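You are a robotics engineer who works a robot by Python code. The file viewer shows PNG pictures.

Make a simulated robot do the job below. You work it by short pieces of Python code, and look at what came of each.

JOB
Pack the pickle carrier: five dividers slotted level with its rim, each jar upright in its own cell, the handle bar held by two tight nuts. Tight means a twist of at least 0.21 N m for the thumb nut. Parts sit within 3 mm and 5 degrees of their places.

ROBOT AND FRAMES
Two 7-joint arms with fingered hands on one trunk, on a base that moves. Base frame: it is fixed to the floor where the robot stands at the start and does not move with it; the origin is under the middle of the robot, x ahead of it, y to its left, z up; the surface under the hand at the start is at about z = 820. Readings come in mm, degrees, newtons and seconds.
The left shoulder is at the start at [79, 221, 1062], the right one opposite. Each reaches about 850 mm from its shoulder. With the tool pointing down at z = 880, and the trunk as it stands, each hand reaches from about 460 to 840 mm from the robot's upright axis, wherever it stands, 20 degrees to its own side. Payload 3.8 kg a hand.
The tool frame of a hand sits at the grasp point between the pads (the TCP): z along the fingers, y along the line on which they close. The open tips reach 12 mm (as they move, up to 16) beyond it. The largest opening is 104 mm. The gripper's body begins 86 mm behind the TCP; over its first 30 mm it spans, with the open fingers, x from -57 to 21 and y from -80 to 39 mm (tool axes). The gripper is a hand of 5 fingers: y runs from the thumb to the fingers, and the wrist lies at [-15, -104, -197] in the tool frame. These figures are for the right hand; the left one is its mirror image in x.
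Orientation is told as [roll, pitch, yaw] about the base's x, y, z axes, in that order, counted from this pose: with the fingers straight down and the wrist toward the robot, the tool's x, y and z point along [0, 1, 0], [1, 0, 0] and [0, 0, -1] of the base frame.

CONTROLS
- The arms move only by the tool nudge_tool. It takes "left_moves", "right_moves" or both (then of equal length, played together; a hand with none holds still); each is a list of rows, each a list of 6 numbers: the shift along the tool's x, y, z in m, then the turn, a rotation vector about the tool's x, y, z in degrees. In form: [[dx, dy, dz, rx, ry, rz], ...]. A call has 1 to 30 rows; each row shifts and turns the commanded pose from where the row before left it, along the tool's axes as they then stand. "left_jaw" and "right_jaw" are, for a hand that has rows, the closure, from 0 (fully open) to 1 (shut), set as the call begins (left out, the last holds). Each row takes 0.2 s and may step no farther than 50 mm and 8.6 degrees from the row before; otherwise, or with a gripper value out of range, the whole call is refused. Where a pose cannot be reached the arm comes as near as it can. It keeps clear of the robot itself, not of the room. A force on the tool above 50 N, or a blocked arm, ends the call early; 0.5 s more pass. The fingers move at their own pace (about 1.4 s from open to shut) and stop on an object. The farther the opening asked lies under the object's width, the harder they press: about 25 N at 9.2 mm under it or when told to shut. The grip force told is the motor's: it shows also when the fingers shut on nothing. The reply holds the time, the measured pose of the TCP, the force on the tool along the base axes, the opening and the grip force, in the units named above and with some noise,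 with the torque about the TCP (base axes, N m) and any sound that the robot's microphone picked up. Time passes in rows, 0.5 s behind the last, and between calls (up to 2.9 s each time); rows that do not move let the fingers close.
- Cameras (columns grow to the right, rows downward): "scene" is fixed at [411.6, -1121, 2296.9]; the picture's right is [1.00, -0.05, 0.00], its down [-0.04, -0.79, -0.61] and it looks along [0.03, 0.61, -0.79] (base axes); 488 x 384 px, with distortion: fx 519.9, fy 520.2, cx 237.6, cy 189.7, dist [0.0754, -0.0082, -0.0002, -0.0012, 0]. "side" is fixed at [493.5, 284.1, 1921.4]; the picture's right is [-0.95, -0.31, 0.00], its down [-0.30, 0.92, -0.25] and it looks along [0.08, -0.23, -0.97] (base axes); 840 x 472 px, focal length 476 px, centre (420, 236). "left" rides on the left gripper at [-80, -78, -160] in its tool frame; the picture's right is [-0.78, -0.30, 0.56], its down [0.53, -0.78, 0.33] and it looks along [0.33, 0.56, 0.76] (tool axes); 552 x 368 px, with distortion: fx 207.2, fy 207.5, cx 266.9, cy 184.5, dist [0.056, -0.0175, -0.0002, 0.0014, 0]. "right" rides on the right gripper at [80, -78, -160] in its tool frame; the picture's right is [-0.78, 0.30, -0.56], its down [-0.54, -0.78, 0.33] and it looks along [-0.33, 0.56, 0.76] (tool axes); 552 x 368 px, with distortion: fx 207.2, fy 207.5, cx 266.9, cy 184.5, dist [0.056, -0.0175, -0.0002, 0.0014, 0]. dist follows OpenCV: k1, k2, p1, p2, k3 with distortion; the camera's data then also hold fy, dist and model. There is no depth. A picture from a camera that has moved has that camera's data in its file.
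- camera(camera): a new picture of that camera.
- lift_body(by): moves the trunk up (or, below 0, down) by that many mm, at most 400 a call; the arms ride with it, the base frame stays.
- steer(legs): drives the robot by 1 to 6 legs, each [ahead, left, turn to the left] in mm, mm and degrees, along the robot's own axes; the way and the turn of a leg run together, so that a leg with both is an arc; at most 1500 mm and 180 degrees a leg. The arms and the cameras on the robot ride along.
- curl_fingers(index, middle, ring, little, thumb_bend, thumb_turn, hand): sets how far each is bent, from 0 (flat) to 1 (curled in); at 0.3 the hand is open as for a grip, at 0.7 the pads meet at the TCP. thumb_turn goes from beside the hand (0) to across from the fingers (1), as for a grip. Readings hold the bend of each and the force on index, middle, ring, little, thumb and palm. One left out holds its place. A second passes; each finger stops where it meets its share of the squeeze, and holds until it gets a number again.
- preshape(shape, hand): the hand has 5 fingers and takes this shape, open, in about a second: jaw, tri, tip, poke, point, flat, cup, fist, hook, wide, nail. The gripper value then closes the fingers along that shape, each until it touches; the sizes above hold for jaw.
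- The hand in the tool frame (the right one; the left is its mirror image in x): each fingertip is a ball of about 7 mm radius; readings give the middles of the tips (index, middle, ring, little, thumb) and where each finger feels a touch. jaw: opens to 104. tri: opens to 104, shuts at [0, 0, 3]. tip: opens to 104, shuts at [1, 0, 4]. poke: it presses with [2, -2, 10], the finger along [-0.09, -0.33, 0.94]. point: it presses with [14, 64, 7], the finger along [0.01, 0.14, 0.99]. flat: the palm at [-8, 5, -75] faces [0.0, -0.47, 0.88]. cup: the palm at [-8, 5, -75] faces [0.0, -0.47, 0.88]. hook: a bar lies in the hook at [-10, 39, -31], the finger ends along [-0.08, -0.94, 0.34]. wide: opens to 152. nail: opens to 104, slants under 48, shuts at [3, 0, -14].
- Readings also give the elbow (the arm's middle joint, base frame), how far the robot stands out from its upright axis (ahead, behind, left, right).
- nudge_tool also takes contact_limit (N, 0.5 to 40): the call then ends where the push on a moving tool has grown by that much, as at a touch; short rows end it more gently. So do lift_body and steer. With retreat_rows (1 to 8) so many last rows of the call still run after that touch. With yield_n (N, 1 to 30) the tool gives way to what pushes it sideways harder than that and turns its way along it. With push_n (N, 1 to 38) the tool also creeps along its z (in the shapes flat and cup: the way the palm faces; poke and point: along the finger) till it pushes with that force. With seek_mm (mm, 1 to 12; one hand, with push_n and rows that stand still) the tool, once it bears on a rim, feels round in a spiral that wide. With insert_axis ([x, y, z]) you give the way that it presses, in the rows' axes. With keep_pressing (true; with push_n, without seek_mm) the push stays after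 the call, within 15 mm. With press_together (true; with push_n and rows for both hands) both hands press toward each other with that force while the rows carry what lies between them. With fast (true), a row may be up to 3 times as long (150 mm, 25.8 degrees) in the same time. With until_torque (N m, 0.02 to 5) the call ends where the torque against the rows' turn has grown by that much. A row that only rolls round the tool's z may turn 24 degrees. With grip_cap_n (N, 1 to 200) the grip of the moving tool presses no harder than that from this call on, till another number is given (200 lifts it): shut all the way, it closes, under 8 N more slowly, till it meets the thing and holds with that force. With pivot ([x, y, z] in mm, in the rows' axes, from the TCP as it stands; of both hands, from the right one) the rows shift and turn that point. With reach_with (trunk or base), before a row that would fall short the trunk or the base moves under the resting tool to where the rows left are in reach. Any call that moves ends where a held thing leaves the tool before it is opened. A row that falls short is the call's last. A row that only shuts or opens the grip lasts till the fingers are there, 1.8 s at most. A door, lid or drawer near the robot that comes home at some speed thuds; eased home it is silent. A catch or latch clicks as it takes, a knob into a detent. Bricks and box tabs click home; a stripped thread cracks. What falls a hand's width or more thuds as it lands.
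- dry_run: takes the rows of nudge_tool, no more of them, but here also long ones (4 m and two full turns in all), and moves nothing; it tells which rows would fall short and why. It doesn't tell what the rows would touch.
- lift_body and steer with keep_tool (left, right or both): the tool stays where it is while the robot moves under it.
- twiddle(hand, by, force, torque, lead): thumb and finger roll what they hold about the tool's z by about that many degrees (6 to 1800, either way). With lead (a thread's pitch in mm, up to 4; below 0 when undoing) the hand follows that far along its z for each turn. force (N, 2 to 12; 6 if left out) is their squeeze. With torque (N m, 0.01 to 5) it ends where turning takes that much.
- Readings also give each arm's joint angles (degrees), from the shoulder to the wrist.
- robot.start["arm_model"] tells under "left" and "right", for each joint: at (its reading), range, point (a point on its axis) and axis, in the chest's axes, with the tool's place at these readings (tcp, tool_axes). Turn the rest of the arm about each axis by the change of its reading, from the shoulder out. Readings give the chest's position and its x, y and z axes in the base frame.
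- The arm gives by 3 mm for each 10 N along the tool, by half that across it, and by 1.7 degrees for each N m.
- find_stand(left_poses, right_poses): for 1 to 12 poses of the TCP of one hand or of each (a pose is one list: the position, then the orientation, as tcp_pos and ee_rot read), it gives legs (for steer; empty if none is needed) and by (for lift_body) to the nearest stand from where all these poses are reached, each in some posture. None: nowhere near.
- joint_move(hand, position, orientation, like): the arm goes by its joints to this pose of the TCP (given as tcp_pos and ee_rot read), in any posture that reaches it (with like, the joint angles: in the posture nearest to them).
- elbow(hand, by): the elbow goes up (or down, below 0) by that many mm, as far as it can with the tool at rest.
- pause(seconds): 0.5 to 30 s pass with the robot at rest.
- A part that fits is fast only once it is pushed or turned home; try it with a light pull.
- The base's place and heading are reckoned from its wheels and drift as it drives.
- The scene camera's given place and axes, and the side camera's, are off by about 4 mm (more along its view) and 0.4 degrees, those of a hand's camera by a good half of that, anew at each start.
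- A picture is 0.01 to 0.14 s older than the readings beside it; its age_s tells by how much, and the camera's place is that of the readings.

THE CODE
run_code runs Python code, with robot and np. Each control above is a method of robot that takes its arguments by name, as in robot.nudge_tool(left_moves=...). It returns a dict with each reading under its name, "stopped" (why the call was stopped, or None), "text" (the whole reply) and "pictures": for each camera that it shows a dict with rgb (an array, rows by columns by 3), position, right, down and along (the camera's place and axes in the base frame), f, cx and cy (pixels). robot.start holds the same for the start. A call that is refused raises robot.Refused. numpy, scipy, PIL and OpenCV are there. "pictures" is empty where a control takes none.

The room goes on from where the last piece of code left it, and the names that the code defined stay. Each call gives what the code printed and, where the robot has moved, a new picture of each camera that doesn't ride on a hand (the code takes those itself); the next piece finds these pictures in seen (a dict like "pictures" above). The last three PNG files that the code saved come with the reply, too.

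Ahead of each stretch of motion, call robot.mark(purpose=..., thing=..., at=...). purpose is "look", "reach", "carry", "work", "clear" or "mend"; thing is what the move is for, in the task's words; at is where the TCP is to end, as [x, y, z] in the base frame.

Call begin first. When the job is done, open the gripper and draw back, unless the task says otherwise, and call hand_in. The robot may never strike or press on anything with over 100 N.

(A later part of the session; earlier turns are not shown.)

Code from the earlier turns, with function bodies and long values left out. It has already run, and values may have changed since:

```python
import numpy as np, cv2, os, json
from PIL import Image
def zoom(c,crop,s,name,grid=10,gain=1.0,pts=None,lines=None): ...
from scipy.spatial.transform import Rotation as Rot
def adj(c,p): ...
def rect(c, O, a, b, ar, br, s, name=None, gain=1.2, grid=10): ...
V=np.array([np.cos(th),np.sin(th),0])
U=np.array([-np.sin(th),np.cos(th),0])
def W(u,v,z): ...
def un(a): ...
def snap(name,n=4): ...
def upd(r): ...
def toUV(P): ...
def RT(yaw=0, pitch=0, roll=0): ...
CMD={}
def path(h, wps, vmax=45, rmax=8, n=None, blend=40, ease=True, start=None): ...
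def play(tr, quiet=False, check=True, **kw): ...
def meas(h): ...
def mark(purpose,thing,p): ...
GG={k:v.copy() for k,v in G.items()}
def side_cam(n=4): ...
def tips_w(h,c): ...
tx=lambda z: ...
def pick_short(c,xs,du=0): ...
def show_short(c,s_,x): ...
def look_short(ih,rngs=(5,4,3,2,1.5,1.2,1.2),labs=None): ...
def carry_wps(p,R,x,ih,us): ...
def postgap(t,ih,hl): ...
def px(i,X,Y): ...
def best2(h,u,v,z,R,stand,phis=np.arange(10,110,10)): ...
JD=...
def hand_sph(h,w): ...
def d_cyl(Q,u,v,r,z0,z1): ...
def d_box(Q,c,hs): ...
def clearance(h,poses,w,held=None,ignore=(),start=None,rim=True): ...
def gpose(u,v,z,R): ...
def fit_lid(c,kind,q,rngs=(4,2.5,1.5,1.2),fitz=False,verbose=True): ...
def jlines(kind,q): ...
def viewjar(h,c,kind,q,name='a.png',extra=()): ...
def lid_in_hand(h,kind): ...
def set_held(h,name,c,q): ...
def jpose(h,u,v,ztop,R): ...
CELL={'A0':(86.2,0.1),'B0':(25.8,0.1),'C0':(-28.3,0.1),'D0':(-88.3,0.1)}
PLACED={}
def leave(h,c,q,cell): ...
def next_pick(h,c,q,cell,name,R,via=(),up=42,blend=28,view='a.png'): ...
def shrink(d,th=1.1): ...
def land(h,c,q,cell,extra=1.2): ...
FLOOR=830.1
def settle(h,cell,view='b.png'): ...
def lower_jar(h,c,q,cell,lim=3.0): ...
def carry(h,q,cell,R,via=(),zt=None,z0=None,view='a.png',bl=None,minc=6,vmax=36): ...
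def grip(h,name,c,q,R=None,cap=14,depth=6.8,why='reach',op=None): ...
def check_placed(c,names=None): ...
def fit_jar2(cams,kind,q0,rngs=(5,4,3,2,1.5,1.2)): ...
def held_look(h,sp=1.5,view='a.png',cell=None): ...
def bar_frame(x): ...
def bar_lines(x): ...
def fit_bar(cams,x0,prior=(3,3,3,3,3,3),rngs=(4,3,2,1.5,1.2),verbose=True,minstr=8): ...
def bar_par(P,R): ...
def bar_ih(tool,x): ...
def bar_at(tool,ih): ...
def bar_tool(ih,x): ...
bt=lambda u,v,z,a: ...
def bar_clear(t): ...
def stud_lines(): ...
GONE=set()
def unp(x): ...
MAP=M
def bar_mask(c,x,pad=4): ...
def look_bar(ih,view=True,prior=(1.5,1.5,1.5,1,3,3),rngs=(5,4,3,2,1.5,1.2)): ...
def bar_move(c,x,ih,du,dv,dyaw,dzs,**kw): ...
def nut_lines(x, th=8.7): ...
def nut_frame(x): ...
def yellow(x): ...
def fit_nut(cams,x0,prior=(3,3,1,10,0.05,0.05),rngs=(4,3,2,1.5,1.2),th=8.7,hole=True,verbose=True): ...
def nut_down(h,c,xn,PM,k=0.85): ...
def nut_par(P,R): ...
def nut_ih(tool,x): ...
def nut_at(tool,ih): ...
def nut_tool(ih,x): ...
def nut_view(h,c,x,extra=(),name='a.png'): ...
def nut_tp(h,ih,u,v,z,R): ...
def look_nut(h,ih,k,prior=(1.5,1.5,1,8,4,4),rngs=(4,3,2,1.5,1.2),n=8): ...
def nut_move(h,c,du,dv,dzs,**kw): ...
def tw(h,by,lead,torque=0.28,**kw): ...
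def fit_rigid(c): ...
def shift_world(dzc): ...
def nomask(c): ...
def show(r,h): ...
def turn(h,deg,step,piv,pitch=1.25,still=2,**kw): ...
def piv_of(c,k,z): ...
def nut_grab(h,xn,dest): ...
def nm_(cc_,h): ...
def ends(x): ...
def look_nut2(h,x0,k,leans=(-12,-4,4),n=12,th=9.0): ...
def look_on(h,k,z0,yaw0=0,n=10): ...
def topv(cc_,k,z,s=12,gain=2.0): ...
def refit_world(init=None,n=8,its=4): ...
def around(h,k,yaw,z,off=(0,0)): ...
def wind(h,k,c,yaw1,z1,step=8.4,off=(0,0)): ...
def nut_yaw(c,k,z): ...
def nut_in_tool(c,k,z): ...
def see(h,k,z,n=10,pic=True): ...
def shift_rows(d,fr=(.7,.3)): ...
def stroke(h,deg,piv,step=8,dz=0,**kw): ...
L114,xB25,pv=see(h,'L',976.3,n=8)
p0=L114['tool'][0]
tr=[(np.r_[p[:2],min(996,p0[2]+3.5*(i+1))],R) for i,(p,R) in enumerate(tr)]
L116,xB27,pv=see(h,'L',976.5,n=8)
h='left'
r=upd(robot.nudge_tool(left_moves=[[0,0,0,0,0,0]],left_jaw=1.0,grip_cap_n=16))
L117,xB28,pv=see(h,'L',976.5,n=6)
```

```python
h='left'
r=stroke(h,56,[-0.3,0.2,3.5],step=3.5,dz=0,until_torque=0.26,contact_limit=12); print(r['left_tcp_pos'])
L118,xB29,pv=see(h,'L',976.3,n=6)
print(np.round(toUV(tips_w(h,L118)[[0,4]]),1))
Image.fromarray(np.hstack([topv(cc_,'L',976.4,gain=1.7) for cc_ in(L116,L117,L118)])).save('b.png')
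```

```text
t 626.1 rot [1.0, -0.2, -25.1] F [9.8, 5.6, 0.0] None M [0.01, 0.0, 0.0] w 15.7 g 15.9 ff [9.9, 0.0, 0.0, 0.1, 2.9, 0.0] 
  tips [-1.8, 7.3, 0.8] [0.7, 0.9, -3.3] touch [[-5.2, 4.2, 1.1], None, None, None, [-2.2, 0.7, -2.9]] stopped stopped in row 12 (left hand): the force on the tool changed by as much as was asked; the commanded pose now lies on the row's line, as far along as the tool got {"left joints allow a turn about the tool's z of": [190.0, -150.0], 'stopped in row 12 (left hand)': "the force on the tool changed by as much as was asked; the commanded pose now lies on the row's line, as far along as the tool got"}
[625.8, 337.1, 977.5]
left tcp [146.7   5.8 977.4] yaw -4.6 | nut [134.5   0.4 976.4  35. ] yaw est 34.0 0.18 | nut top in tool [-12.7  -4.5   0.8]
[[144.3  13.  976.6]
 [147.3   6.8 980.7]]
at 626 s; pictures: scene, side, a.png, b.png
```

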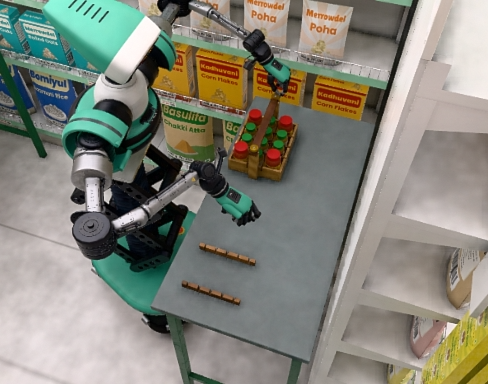

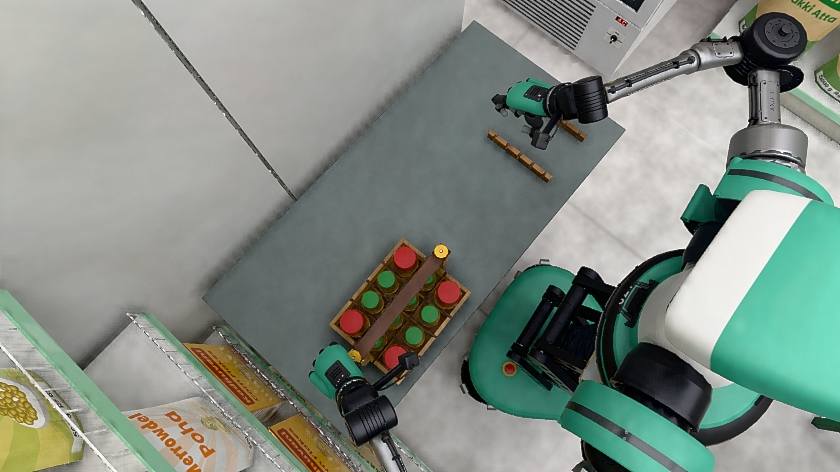

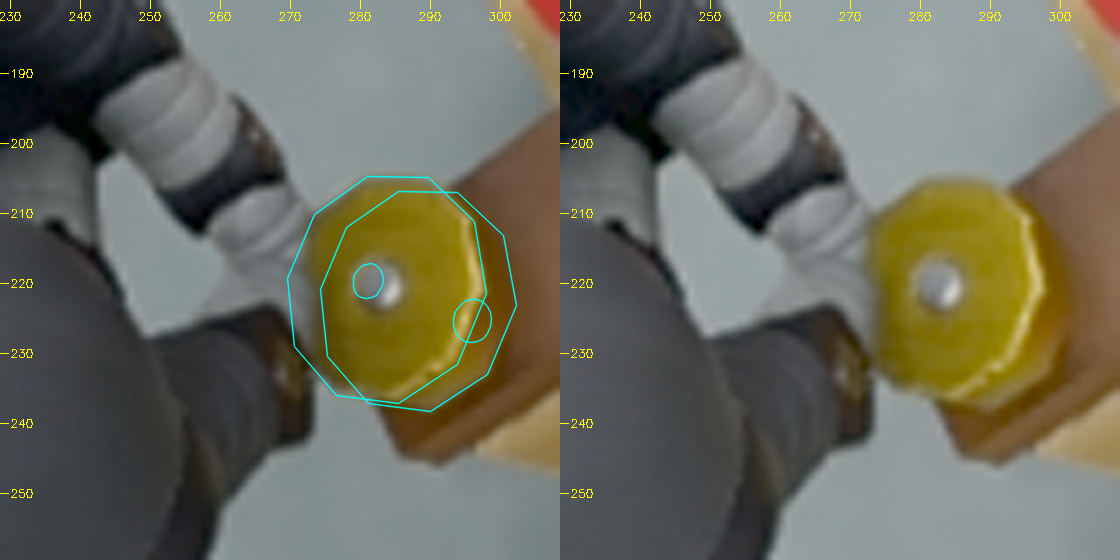

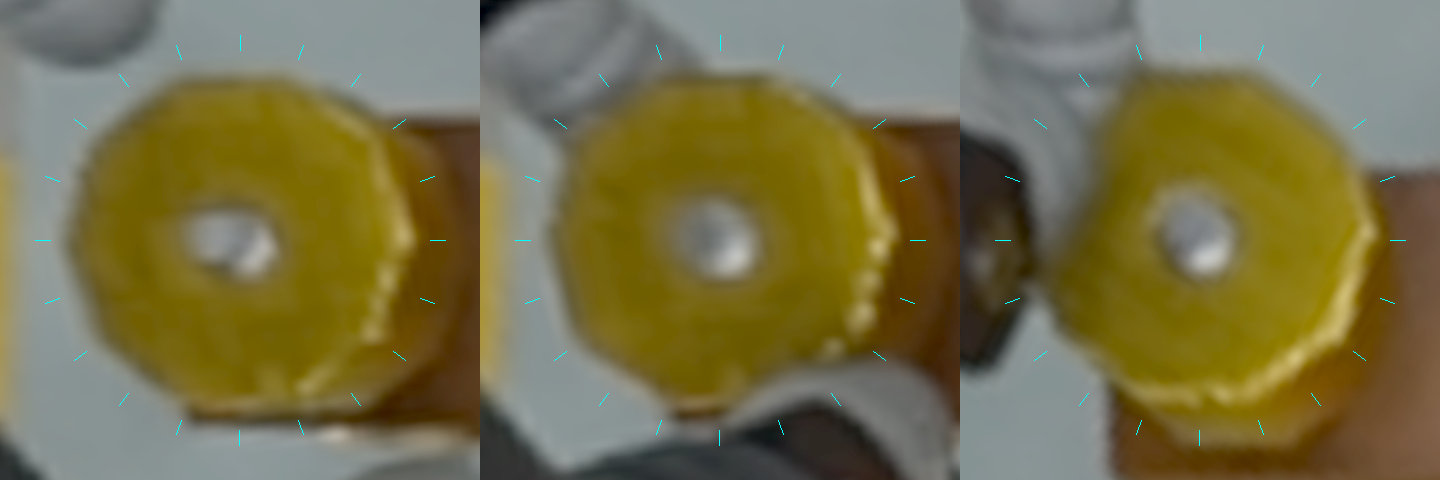

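```python
h='left'
NC={'left':np.array([-0.6,0.2]),'right':np.array([0.6,0.2])}
CMD[h]=list(L118['tool']); p0,R0=CMD[h]; out=un(np.array([9.8,5.6,0]))
pe,Re=around(h,'L',2,997)
mark('mend','second thumb nut',around(h,'L',2,978.4)[0])
tr=[(p0+2*out+[0,0,3],R0),(p0+3*out+[0,0,11],R0),(p0+[0,0,19],R0)]; tr+=path(h,[(pe,Re)],start=tr[-1],vmax=10)
r=play({h:tr},quiet=True); show(r,h)
r=upd(robot.preshape(shape='tri',hand='left')); print(r['left_fingertips'],r['left_finger forces'])
S119=side_cam(6); print(fit_rigid(S119))
L119,xB30,pv=see(h,'L',976.4,n=6)
```

```text
t 627.5 rot [0.6, -0.1, -25.4] F [0.1, -0.2, -0.5] None M [0.01, -0.01, 0.02] w 3.8 g 15.9 ff [0.0, 0.0, 0.0, 0.0, 0.0, 0.0] 
  tips [-1.2, 7.5, 3.5] [-0.2, -4.1, 3.3] touch None stopped stopped in row 5 (left hand): the held thing left the tool; the commanded pose is now the measured one {"left joints allow a turn about the tool's z of": [190.0, -80.0], 'stopped in row 5 (left hand)': 'the held thing left the tool; the commanded pose is now the measured one'}
[[-6.9, 52.7, 4.6], [9.9, 52.3, 4.8], [24.5, -7.6, -55.8], [35.6, -8.0, -62.9], [0.7, -54.2, 3.3]] [0.1, 0.1, 0.1, 0.0, 0.0, 0.0]
(array([ 0.00278905, -1.29039132,  0.55245241]), 287)
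left tcp [140.2   3.  996.2] yaw -4.9 | nut [134.5   0.3 976.3  32.8] yaw est 31.2 0.14 | nut top in tool [-6.1 -2.2 19.8]
at 629 s; pictures: scene, side, a.png
```

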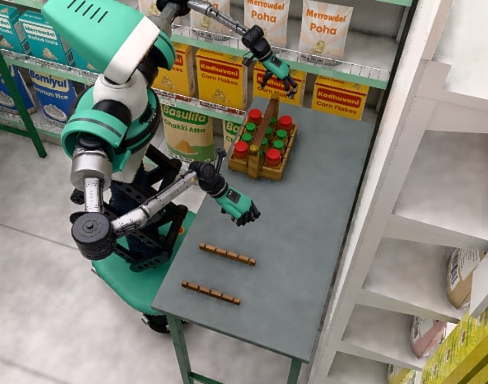

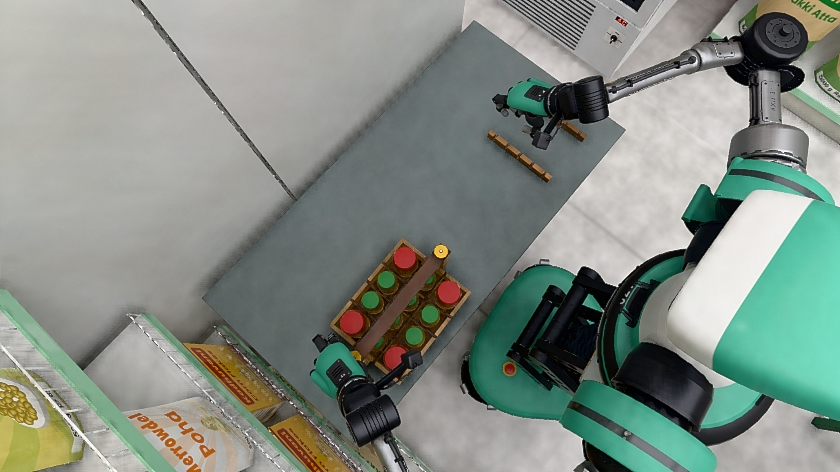

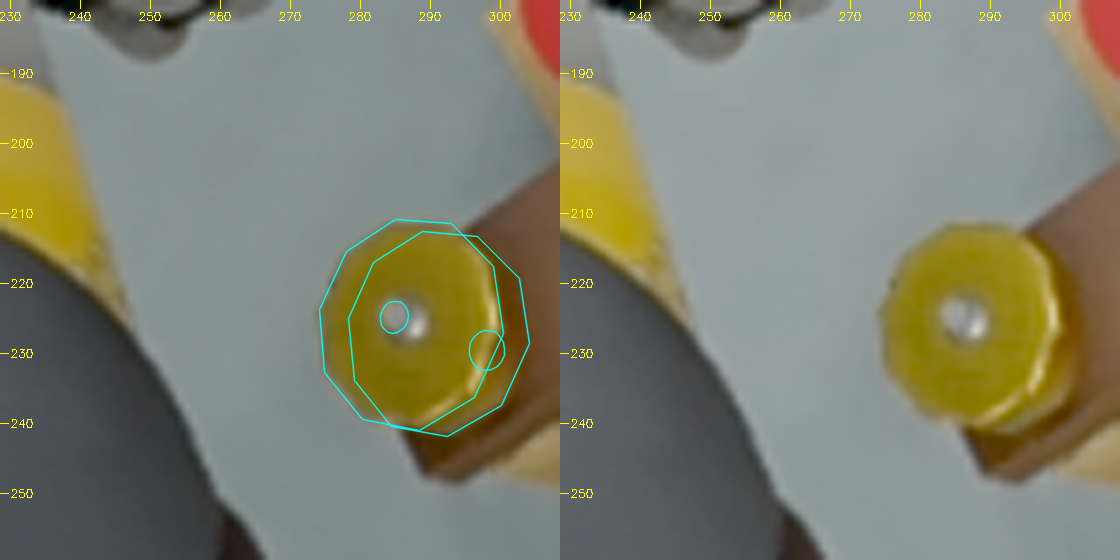

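```python
h='left'
S119=refit_world(its=2)
L119,xB30,pv=see(h,'L',976.4,n=6,pic=False)
def RTt(yaw,tilt):
    R=RT(yaw); return R@Rot.from_rotvec([np.radians(tilt),0,0]).as_matrix()
for t in(3.5,-3.5): print(t,(RTt(0,t)@np.array([0,-20,3.]))[2],(RTt(0,t)@np.array([0,17,4.]))[2])
TILT=3.5 if (RTt(0,3.5)@np.array([0,-20,0.]))[2]<0 else -3.5
def goto_nut(h,c,x,pvt,yaw,tilt,fr=((.3,.1),(.65,.35),(.9,.65),(1,.88),(1,1)),k=0.85,dzc=0.0,**kw):
    CMD[h]=list(c['tool']); p0,R0=CMD[h]; R1=RTt(yaw,tilt); p1=W(*x[:3])-R1@np.array(pvt); d=p1-p0; d[:2]*=k; d[2]+=dzc
    rv=Rot.from_matrix(R0.T@R1).as_rotvec()
    r=play({h:[(p0+d*[a,a,b],R0@Rot.from_rotvec(a*rv).as_matrix()) for a,b in fr]},quiet=True,**kw); show(r,h); return r
r=goto_nut(h,L119,xB30,[-0.6,0.0,-0.2],2,TILT,dzc=0.5,left_jaw=0.62)
L120,xB31,pv=see(h,'L',976.4,n=8)
```

```text
[ 0.01 -1.29  0.56] 287
[ 0.05  0.01 -0.  ] 297
total [ 0.06 -1.28  0.55]
left tcp [140.2   3.3 996.1] yaw -5.0 | nut [134.4   0.4 976.6  32.4] yaw est 30.9 0.17 | nut top in tool [-6.2 -2.4 19.5]
3.5 -1.773433604568463 -5.030364365780034
-3.5 -4.2153751859627375 -2.9547140215949006
t 630.1 rot [0.3, -3.5, -18.3] F [-0.1, 0.1, -0.2] None M [-0.01, -0.03, 0.01] w 38.1 g 0.0 ff [0.1, 0.0, 0.0, 0.0, 0.0, 0.1] 
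  tips [-8.3, 25.3, 3.9] [-0.9, -24.2, 2.4] touch None stopped None {"left joints allow a turn about the tool's z of": [200.0, -130.0]}
left tcp [136.7   0.7 976.9] yaw 2.1 | nut [134.4   0.3 976.5  34.4] yaw est 34.7 0.2 | nut top in tool [-2.2 -0.5  0.3]
at 630 s; pictures: scene, side, a.png
```

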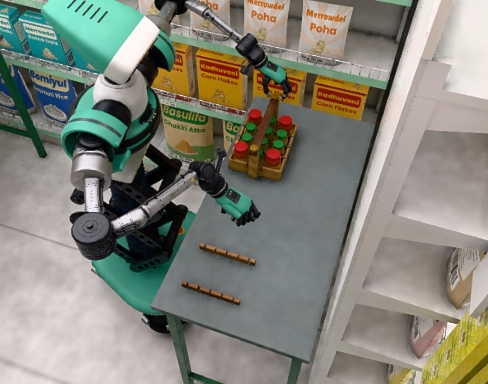

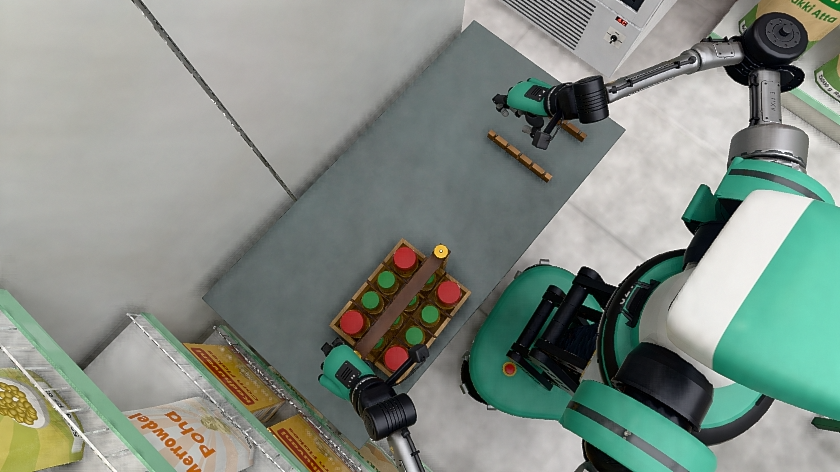

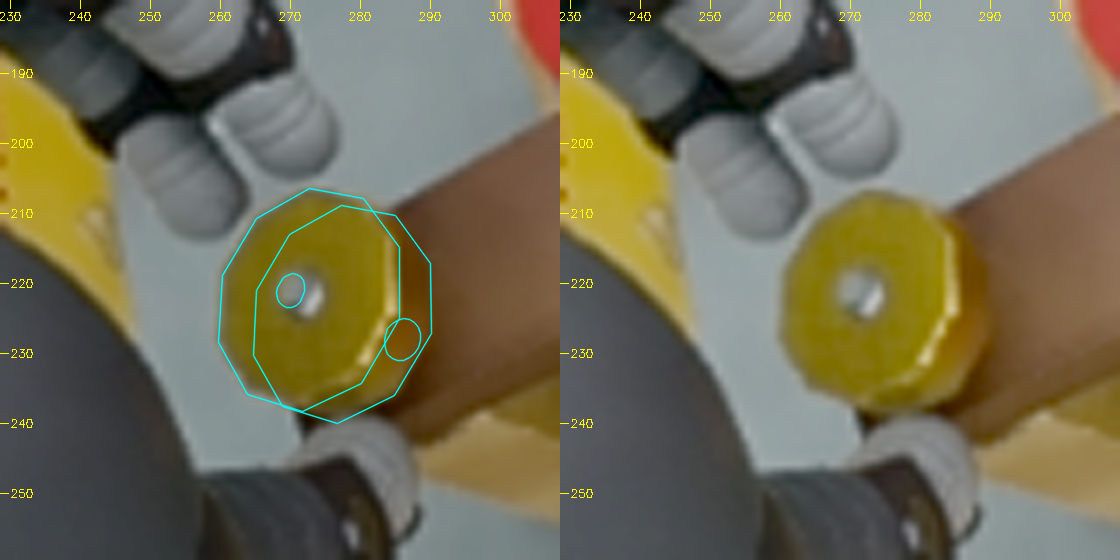

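```python
h='left'
mark('work','second thumb nut',around(h,'L',-15,976.4)[0])
r=upd(robot.nudge_tool(left_moves=shift_rows([-2.0,-0.3,0.4])))
r=upd(robot.nudge_tool(left_moves=[[0,0,0,0,0,0]]*2,left_jaw=1.0,grip_cap_n=25)); show(r,h); print(r['left_fingertips'])
L121,xB32,pv=see(h,'L',976.4,n=4)
print(np.round(toUV(tips_w(h,L121)[[0,1,4]])-xB32[:3],1))
```

```text
t 632.5 rot [0.3, -3.5, -18.3] F [-0.8, 0.1, 0.3] [0.17, -0.19, 0.13] M [-0.07, -0.04, 0.02] w 17.6 g 22.5 ff [11.3, 9.6, 0.1, 0.0, 20.7, 0.0] 
  tips [-9.1, 16.4, 3.9] [0.1, -19.0, 2.8] touch [[-8.4, 11.9, 4.0], [7.8, 11.9, 10.1], None, None, [-0.2, -13.7, 3.2]] stopped None {"left joints allow a turn about the tool's z of": [200.0, -130.0]}
[[-9.1, 16.4, 3.9], [8.7, 13.7, 3.8], [25.5, -7.8, -58.5], [35.9, -7.8, -64.8], [0.1, -19.0, 2.8]]
left tcp [134.2   0.9 976.2] yaw 2.1 | nut [134.4   0.4 976.7   2.4] yaw est 1.7 0.11 | nut top in tool [ 0.1 -0.5 -0.5]
[[ -8.6  17.5  -3.3]
 [  9.1  14.1  -3.3]
 [ -0.7 -18.2  -4.5]]
at 633 s; pictures: scene, side, a.png
```

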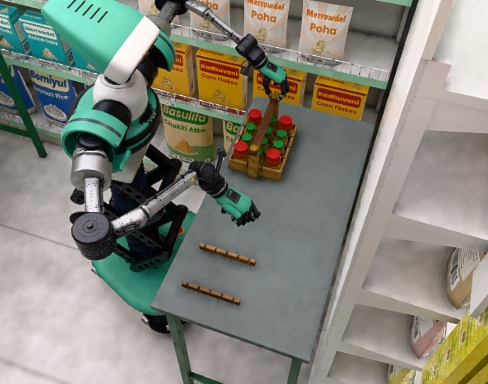

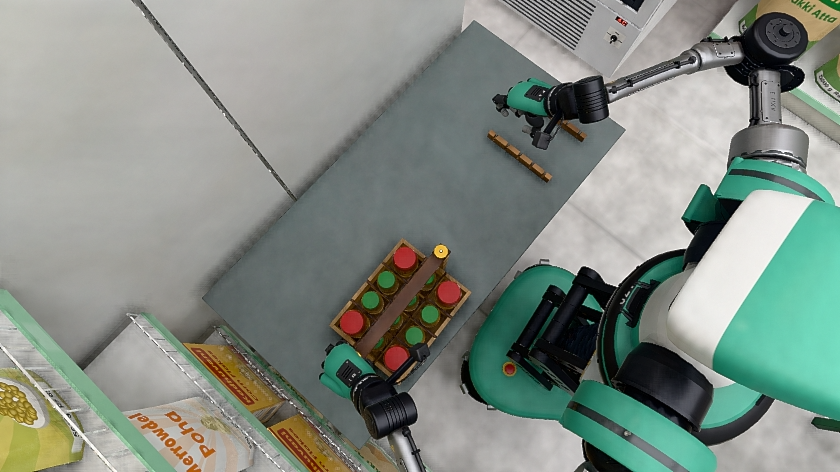

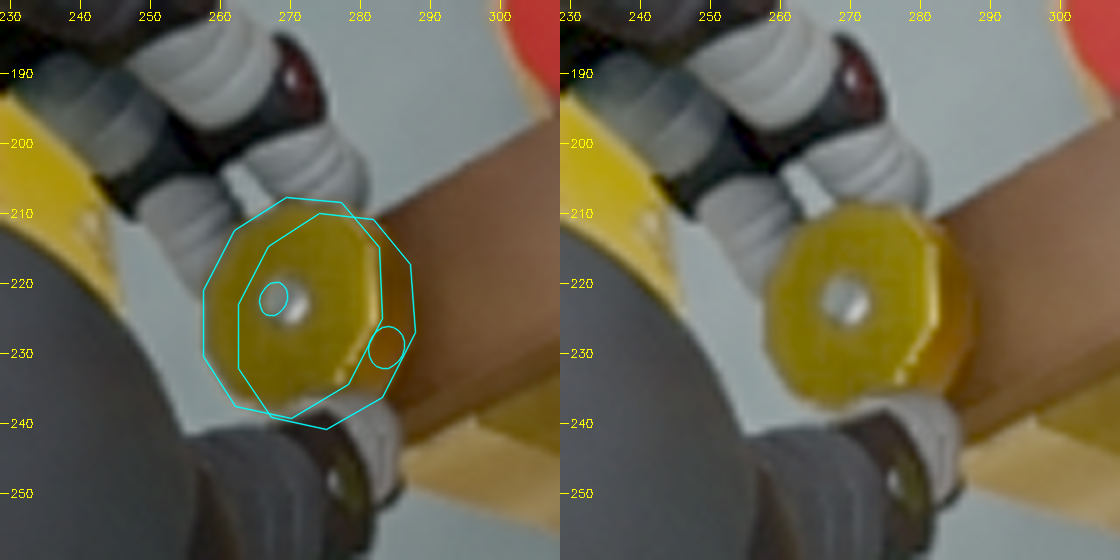

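```python
def vstroke(h,c,pv,deg,step,dz=0,**kw):
    ax=c['tool'][1].T@np.array([0,0,-1.]); n=int(np.ceil(abs(deg)/step)); piv=np.array(pv)+3.5*ax
    rows=[[*(float(v) for v in ax*dz/1000*(1/3 if i<3 else 0)),*(float(v) for v in ax*deg/n)] for i in range(n)]
    r=upd(robot.nudge_tool(**{h+'_moves':rows},pivot=[float(v) for v in piv],**kw)); show(r,h); print(r[h+'_fingertips'][:2]); return r
h='left'
r=vstroke(h,L121,pv,24,2,dz=-0.4,until_torque=0.3,contact_limit=8)
L122,xB33,pv=see(h,'L',976.4,n=4)
print(np.round(toUV(tips_w(h,L122)[[0,1,4]])-xB33[:3],1))
Image.fromarray(np.hstack([topv(cc_,'L',976.5,gain=1.7) for cc_ in(L120,L121,L122)])).save('b.png')
```

```text
t 637.0 rot [-0.1, -4.0, -40.3] F [2.0, -0.2, 0.4] None M [0.0, -0.03, 0.3] w 15.0 g 24.9 ff [15.6, 20.9, 0.0, 0.0, 26.4, 0.1] 
  tips [-8.6, 17.1, 4.7] [-3.2, -17.8, 3.1] touch [[-6.3, 14.4, 5.2], [5.9, 11.2, 5.8], None, None, [-2.0, -13.8, 3.2]] stopped stopped in row 12 (left hand): the torque grew by the amount asked; the commanded pose is now the measured one {"left joints allow a turn about the tool's z of": [170.0, -160.0], 'stopped in row 12 (left hand)': 'the torque grew by the amount asked; the commanded pose is now the measured one'}
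[[-8.6, 17.1, 4.7], [9.8, 12.3, 3.8]]
left tcp [135.    0.  976.5] yaw -20.1 | nut [134.2   0.3 977.   12.1] yaw est 12.4 0.14 | nut top in tool [-0.7  0.6 -0.4]
[[-13.2  13.1  -4. ]
 [  5.8  14.8  -3.4]
 [  3.9 -17.9  -4.8]]
at 637 s; pictures: scene, side, a.png, b.png
```

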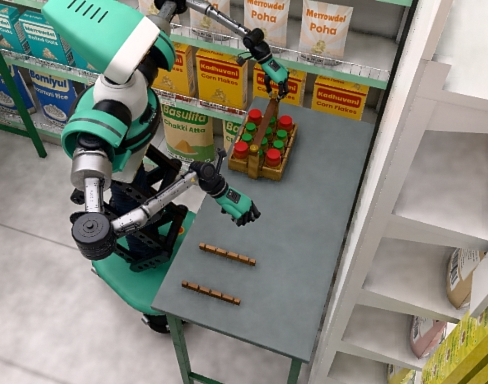

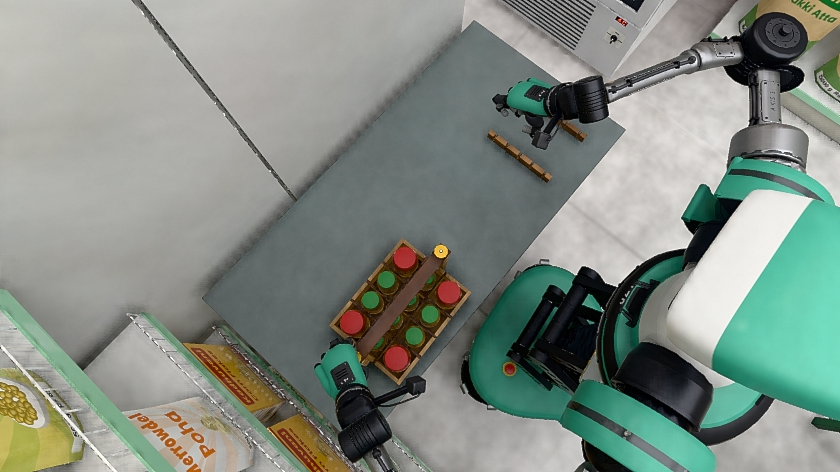

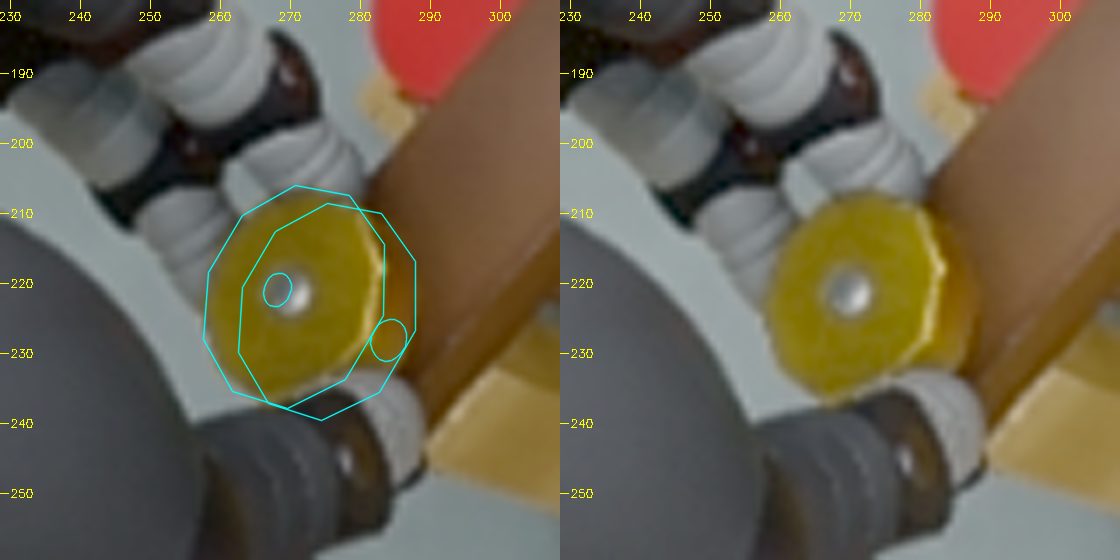

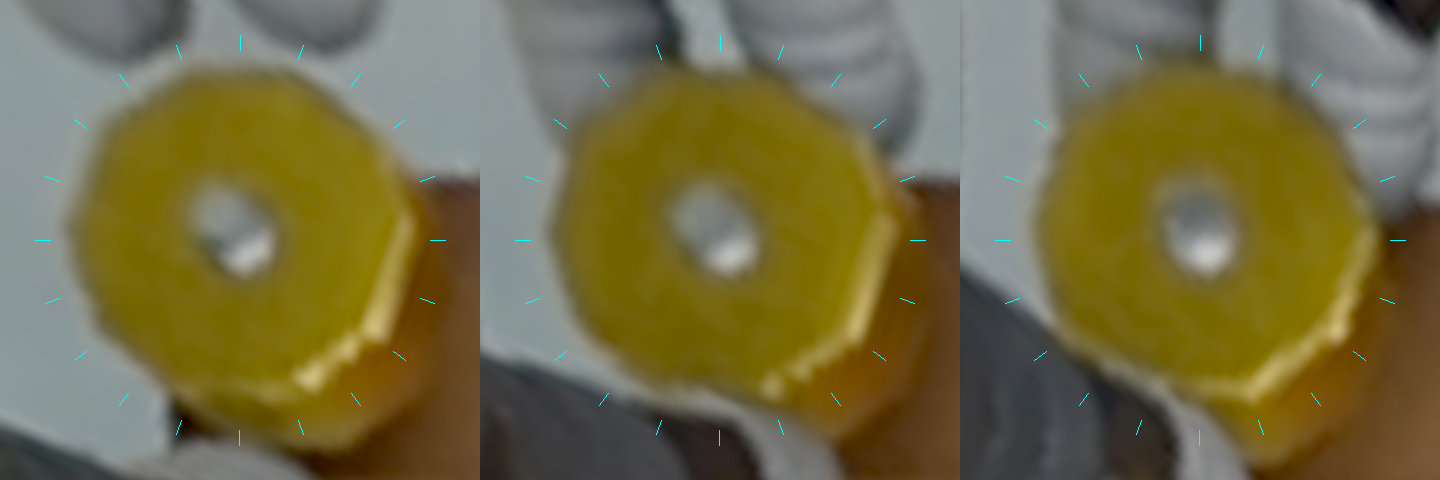

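```python
for i in range(2):
    r=upd(robot.pause(seconds=0.5)); show(r,'left'); print(r['left_fingertips'][1])
```

```text
t 637.5 rot [-0.1, -3.8, -40.4] F [2.0, -0.5, -0.5] [1.56, -1.46, 0.37] M [-0.01, -0.03, 0.32] w 15.1 g 24.8 ff [15.9, 20.8, 0.0, 0.1, 26.1, 0.0] 
  tips [-8.6, 17.1, 4.7] [-2.1, -18.3, 2.9] touch [[-7.3, 13.8, 5.5], [6.5, 11.2, 5.6], None, None, [-1.3, -14.1, 3.2]] stopped None {}
[9.8, 12.3, 3.8]
t 638.0 rot [-0.1, -3.9, -40.6] F [8.5, -2.9, 1.2] [2.78, -1.01, 0.08] M [-0.06, 0.07, -0.07] w 13.0 g 25.1 ff [10.4, 4.6, 0.0, 0.1, 9.4, 0.1] 
  tips [-8.8, 15.4, 3.8] [12.6, -6.7, -2.1] touch [[-6.7, 11.6, 4.2], [5.1, 7.3, 2.1], None, None, [7.8, -6.3, -2.3]] stopped None {}
[8.7, 10.5, 2.2]
at 638 s; pictures: scene, side
```

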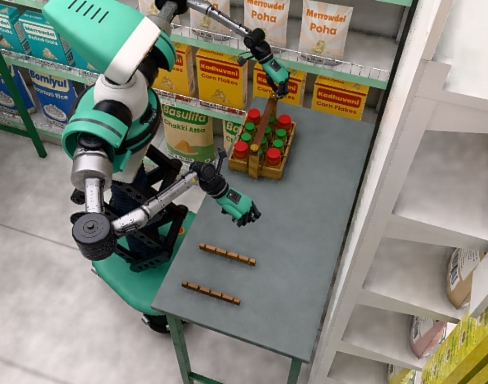

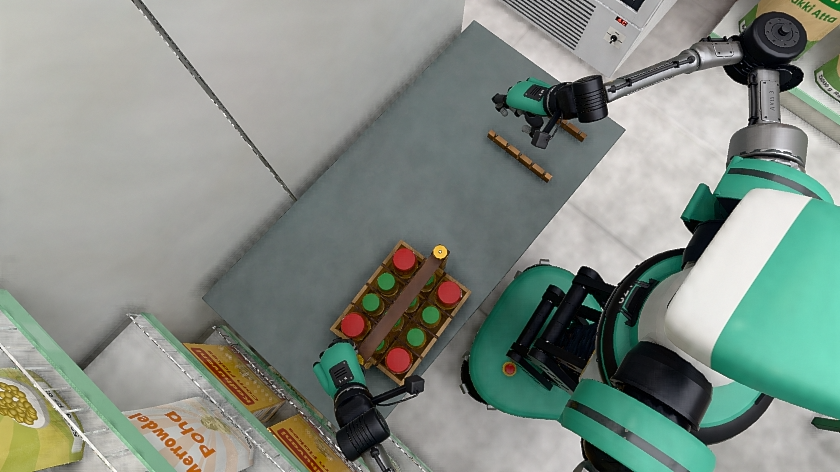

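```python
raw=snap('side',2); rawL=snap('left',2)
S123=adj(raw,GG['S'])
ims=[rect(cc_,W(0,0,905),-U,V,(-190,190),(-150,130),2.2,None,gain=1.4,grid=20) for cc_ in(S119,S123)]
Image.fromarray(np.hstack(ims)).save('b.png')
Image.fromarray(zoom(rawL,(215,165,335,285),6,None,gain=1.7)).save('a.png')
```

```text
at 638 s; pictures: b.png, a.png
```

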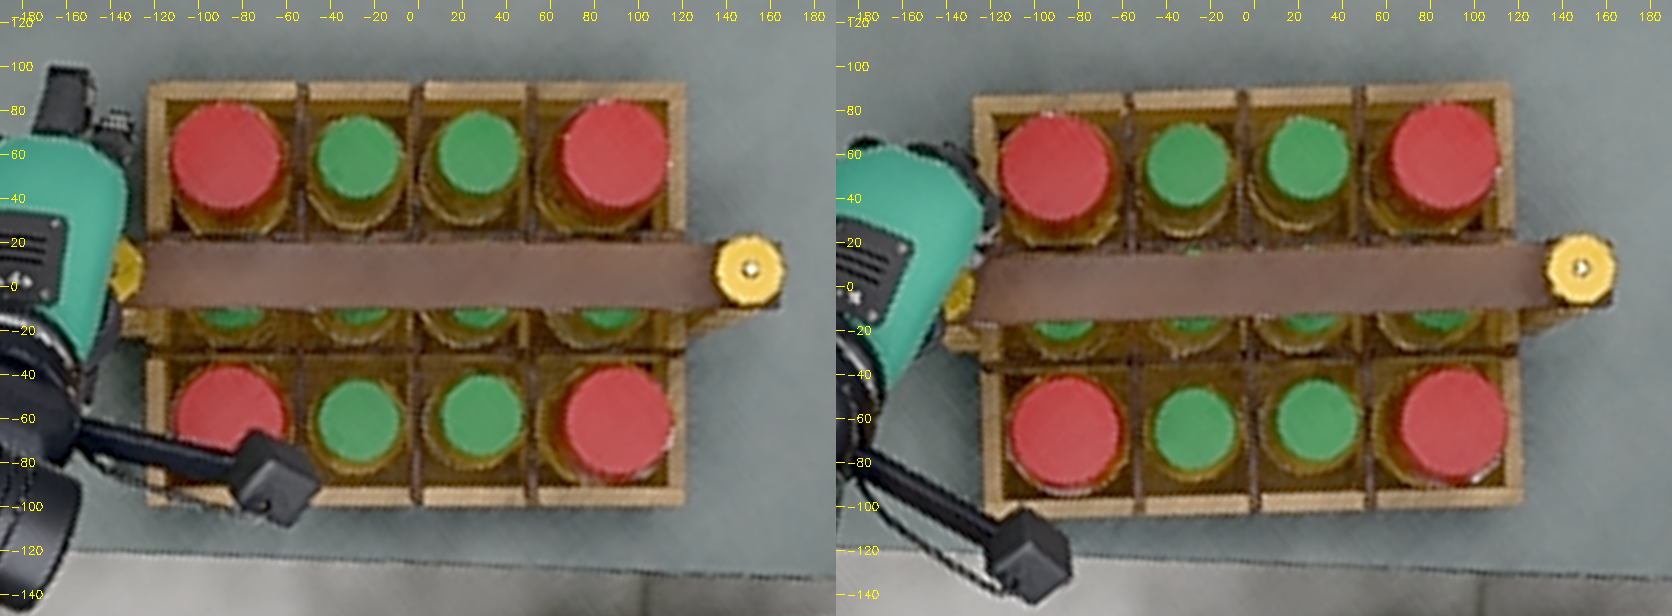

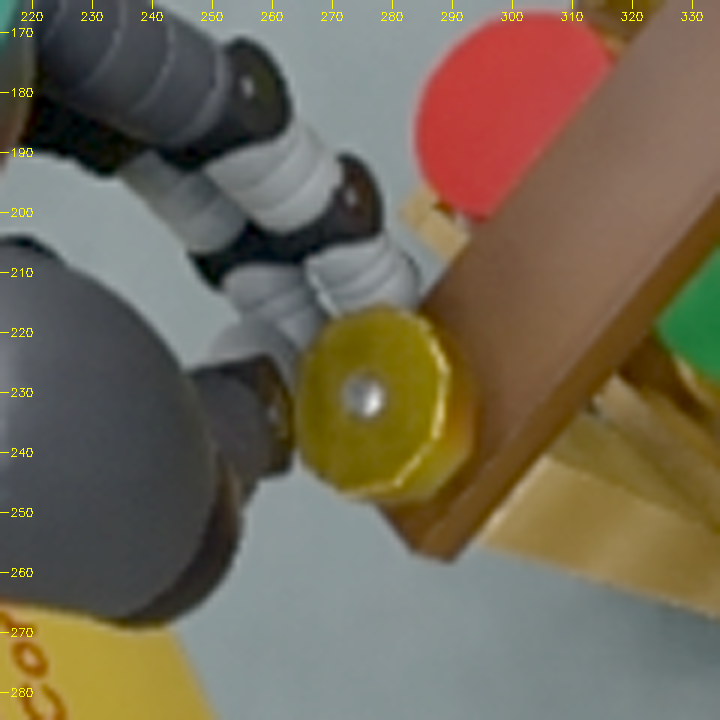

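```python
h='left'
p0,R0=meas(h); mark('clear','second thumb nut',p0+[0,0,45])
r=upd(robot.nudge_tool(left_moves=[[0.001,0.002,-0.002,0,0,0],[0.0005,0.001,-0.007,0,0,0],[0,0,-0.008,0,0,0]],grip_cap_n=6)); show(r,h)
S124=refit_world([1.5,-3.8,1.7],n=4,its=3)
L124,xB34,pv=see(h,'L',976.4,n=4)
```

```text
t 639.9 rot [-0.2, -3.8, -40.9] F [-0.4, 0.3, 0.4] None M [0.02, -0.01, 0.0] w 2.1 g 7.1 ff [0.0, 0.0, 0.1, 0.1, 0.0, 0.0] 
  tips [-8.0, 2.1, 2.4] [1.7, -2.4, 0.6] touch None stopped stopped in row 3 (left hand): the held thing left the tool; the commanded pose is now the measured one {"left joints allow a turn about the tool's z of": [170.0, -160.0], 'stopped in row 3 (left hand)': 'the held thing left the tool; the commanded pose is now the measured one'}
[ 0.63  0.49 -0.03] 300
[-0.01  0.   -0.  ] 295
[-0. -0.  0.] 295
total [ 2.12 -3.31  1.67]
left tcp [133.5   9.  992.6] yaw -22.2 | nut [134.4   0.2 976.2  13.6] yaw est 13.5 0.41 | nut top in tool [-2.4 -9.5 15.9]
at 640 s; pictures: scene, side, a.png
```

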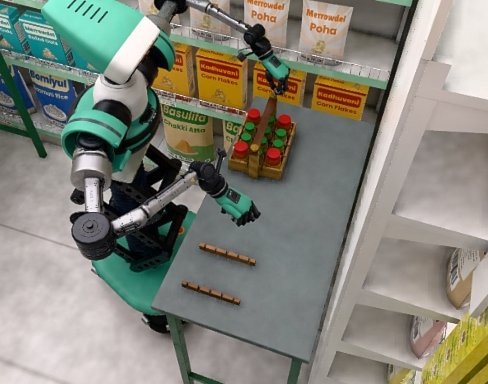

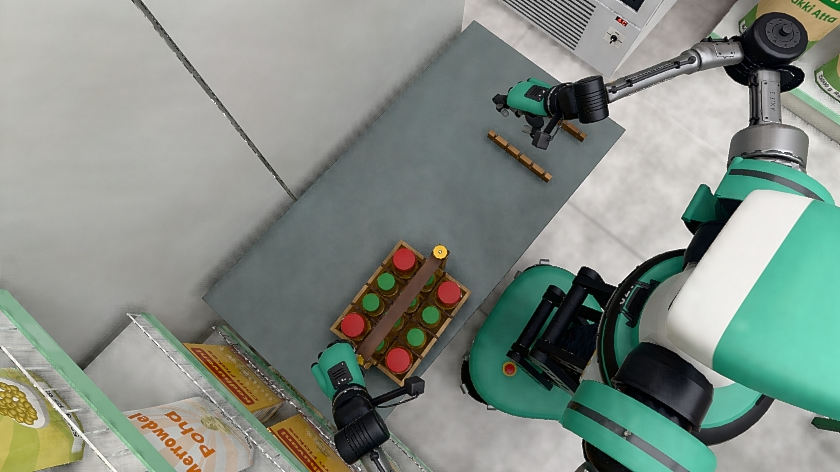

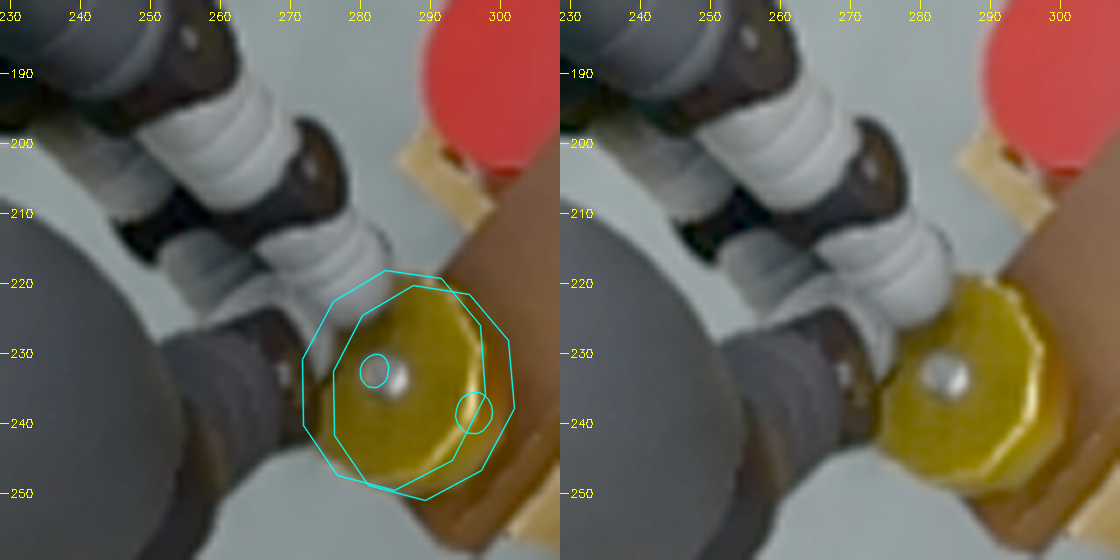

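```python
L124b,xB34,pv=see('left','L',976.4,n=16,pic=False)
Image.fromarray(np.hstack([topv(cc_,'L',976.4,gain=1.7) for cc_ in(L119,L122,L124b)])).save('b.png')
print(MAP['jar'],MAP['jp'],GONE)
```

```text
left tcp [133.5   9.  992.6] yaw -22.2 | nut [134.4   0.2 976.2  14. ] yaw est 14.0 0.4 | nut top in tool [-2.4 -9.5 15.8]
{'G1': array([506.73800274, 192.31959802]), 'G2': array([617.48294397, 147.39787172]), 'G3': array([562.05035376, 170.76258021]), 'G4': array([538.45728135, 115.66003599]), 'G5': array([637.15197781, 199.53746486]), 'G6': array([526.0259479 , 245.00469214]), 'G7': array([584.63386681, 220.55460181]), 'G8': array([604.918404 , 276.0936979]), 'R1': array([480.82901801, 137.78979676]), 'R2': array([592.26529137,  92.77252601]), 'R3': array([658.59345282, 255.45261239]), 'R4': array([548.66951527, 298.86447829])} [904.50088542  18.16862147  14.73018989 916.3493449   23.54856326  14.        ] set()
at 640 s; pictures: b.png
```

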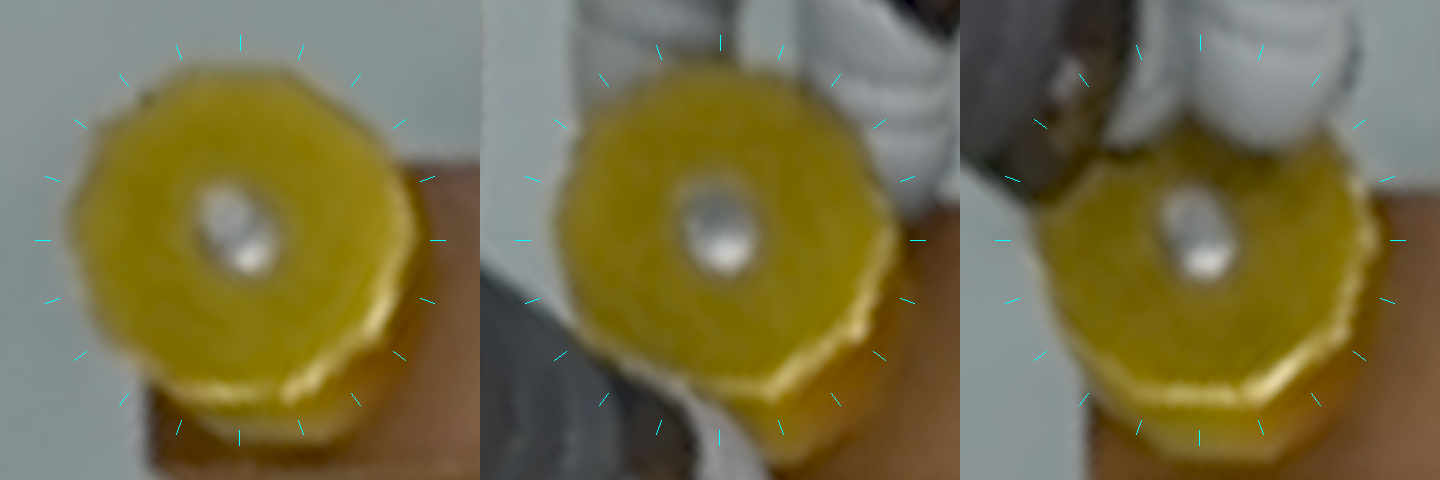

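```python
S125=side_cam(12); print(fit_rigid(S125)); check_placed(S125); check_placed(L124b)
print(CELL,PLACED,JD,FLOOR)
Image.fromarray(rect(S125,W(0,0,871.4),-U,V,(-170,170),(-135,125),4,None,gain=1.5,grid=10)).save('b.png')
Image.fromarray(cv2.resize(L124b['rgb'],None,fx=2,fy=2,interpolation=cv2.INTER_CUBIC)).save('l.png')
```

```text
(array([-0.00249169,  0.00130209,  0.00065287]), 295)
A0 G8 [-0.6  1.2] | B0 G7 [0.4 2.7] | B+ G5 [0.4 0.1] | D0 G4 [-0.8  0.8] | D+ R2 [-2.1 -0.8] | A+ R3 [ 1.  -1.9] | A- R4 [-1.2 -0.4] | C0 G3 [1.6 1.1] | B- G6 [ 1.3 -0.5] | C+ G2 [-0.7  2.1] | C- G1 [-1.3  1.9] | D- R1 [-1.2 -1.5] | 
A0 G8 [-0.8  0.1] | B0 G7 [0.6 2.1] | B+ G5 [ 1.  -1.6] | D0 G4 [ 0.5 -0.5] | D+ R2 [-0.7 -1.7] | A+ R3 [ 0.5 -2.2] | A- R4 [-1.1 -0. ] | C0 G3 [0.3 0.3] | B- G6 [ 1.2 -0.6] | C+ G2 [0.1 0.2] | C- G1 [-0.6  1.5] | D- R1 [-1.4 -1.2] | 
{'A0': (86.2, 0.1), 'B0': (25.8, 0.1), 'C0': (-28.3, 0.1), 'D0': (-88.3, 0.1), 'A+': (86.2, 60.3), 'A-': (86.2, -60.1), 'B+': (25.8, 60.3), 'B-': (25.8, -60.1), 'C+': (-28.3, 60.3), 'C-': (-28.3, -60.1), 'D+': (-88.3, 60.3), 'D-': (-88.3, -60.1)} {'A0': 'G8', 'B0': 'G7', 'B+': 'G5', 'D0': 'G4', 'D+': 'R2', 'A+': 'R3', 'A-': 'R4', 'C0': 'G3', 'B-': 'G6', 'C+': 'G2', 'C-': 'G1', 'D-': 'R1'} {'G': {'top': 894.7, 'rl': 18.1, 'rb': 22.0, 'h': 74.7, 'op': 0.5, 'rel': 0.565}, 'R': {'top': 906.1, 'rl': 23.5, 'rb': 28.0, 'h': 86.1, 'op': 0.41, 'rel': 0.49}} 830.1
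at 640 s; pictures: b.png, l.png
```

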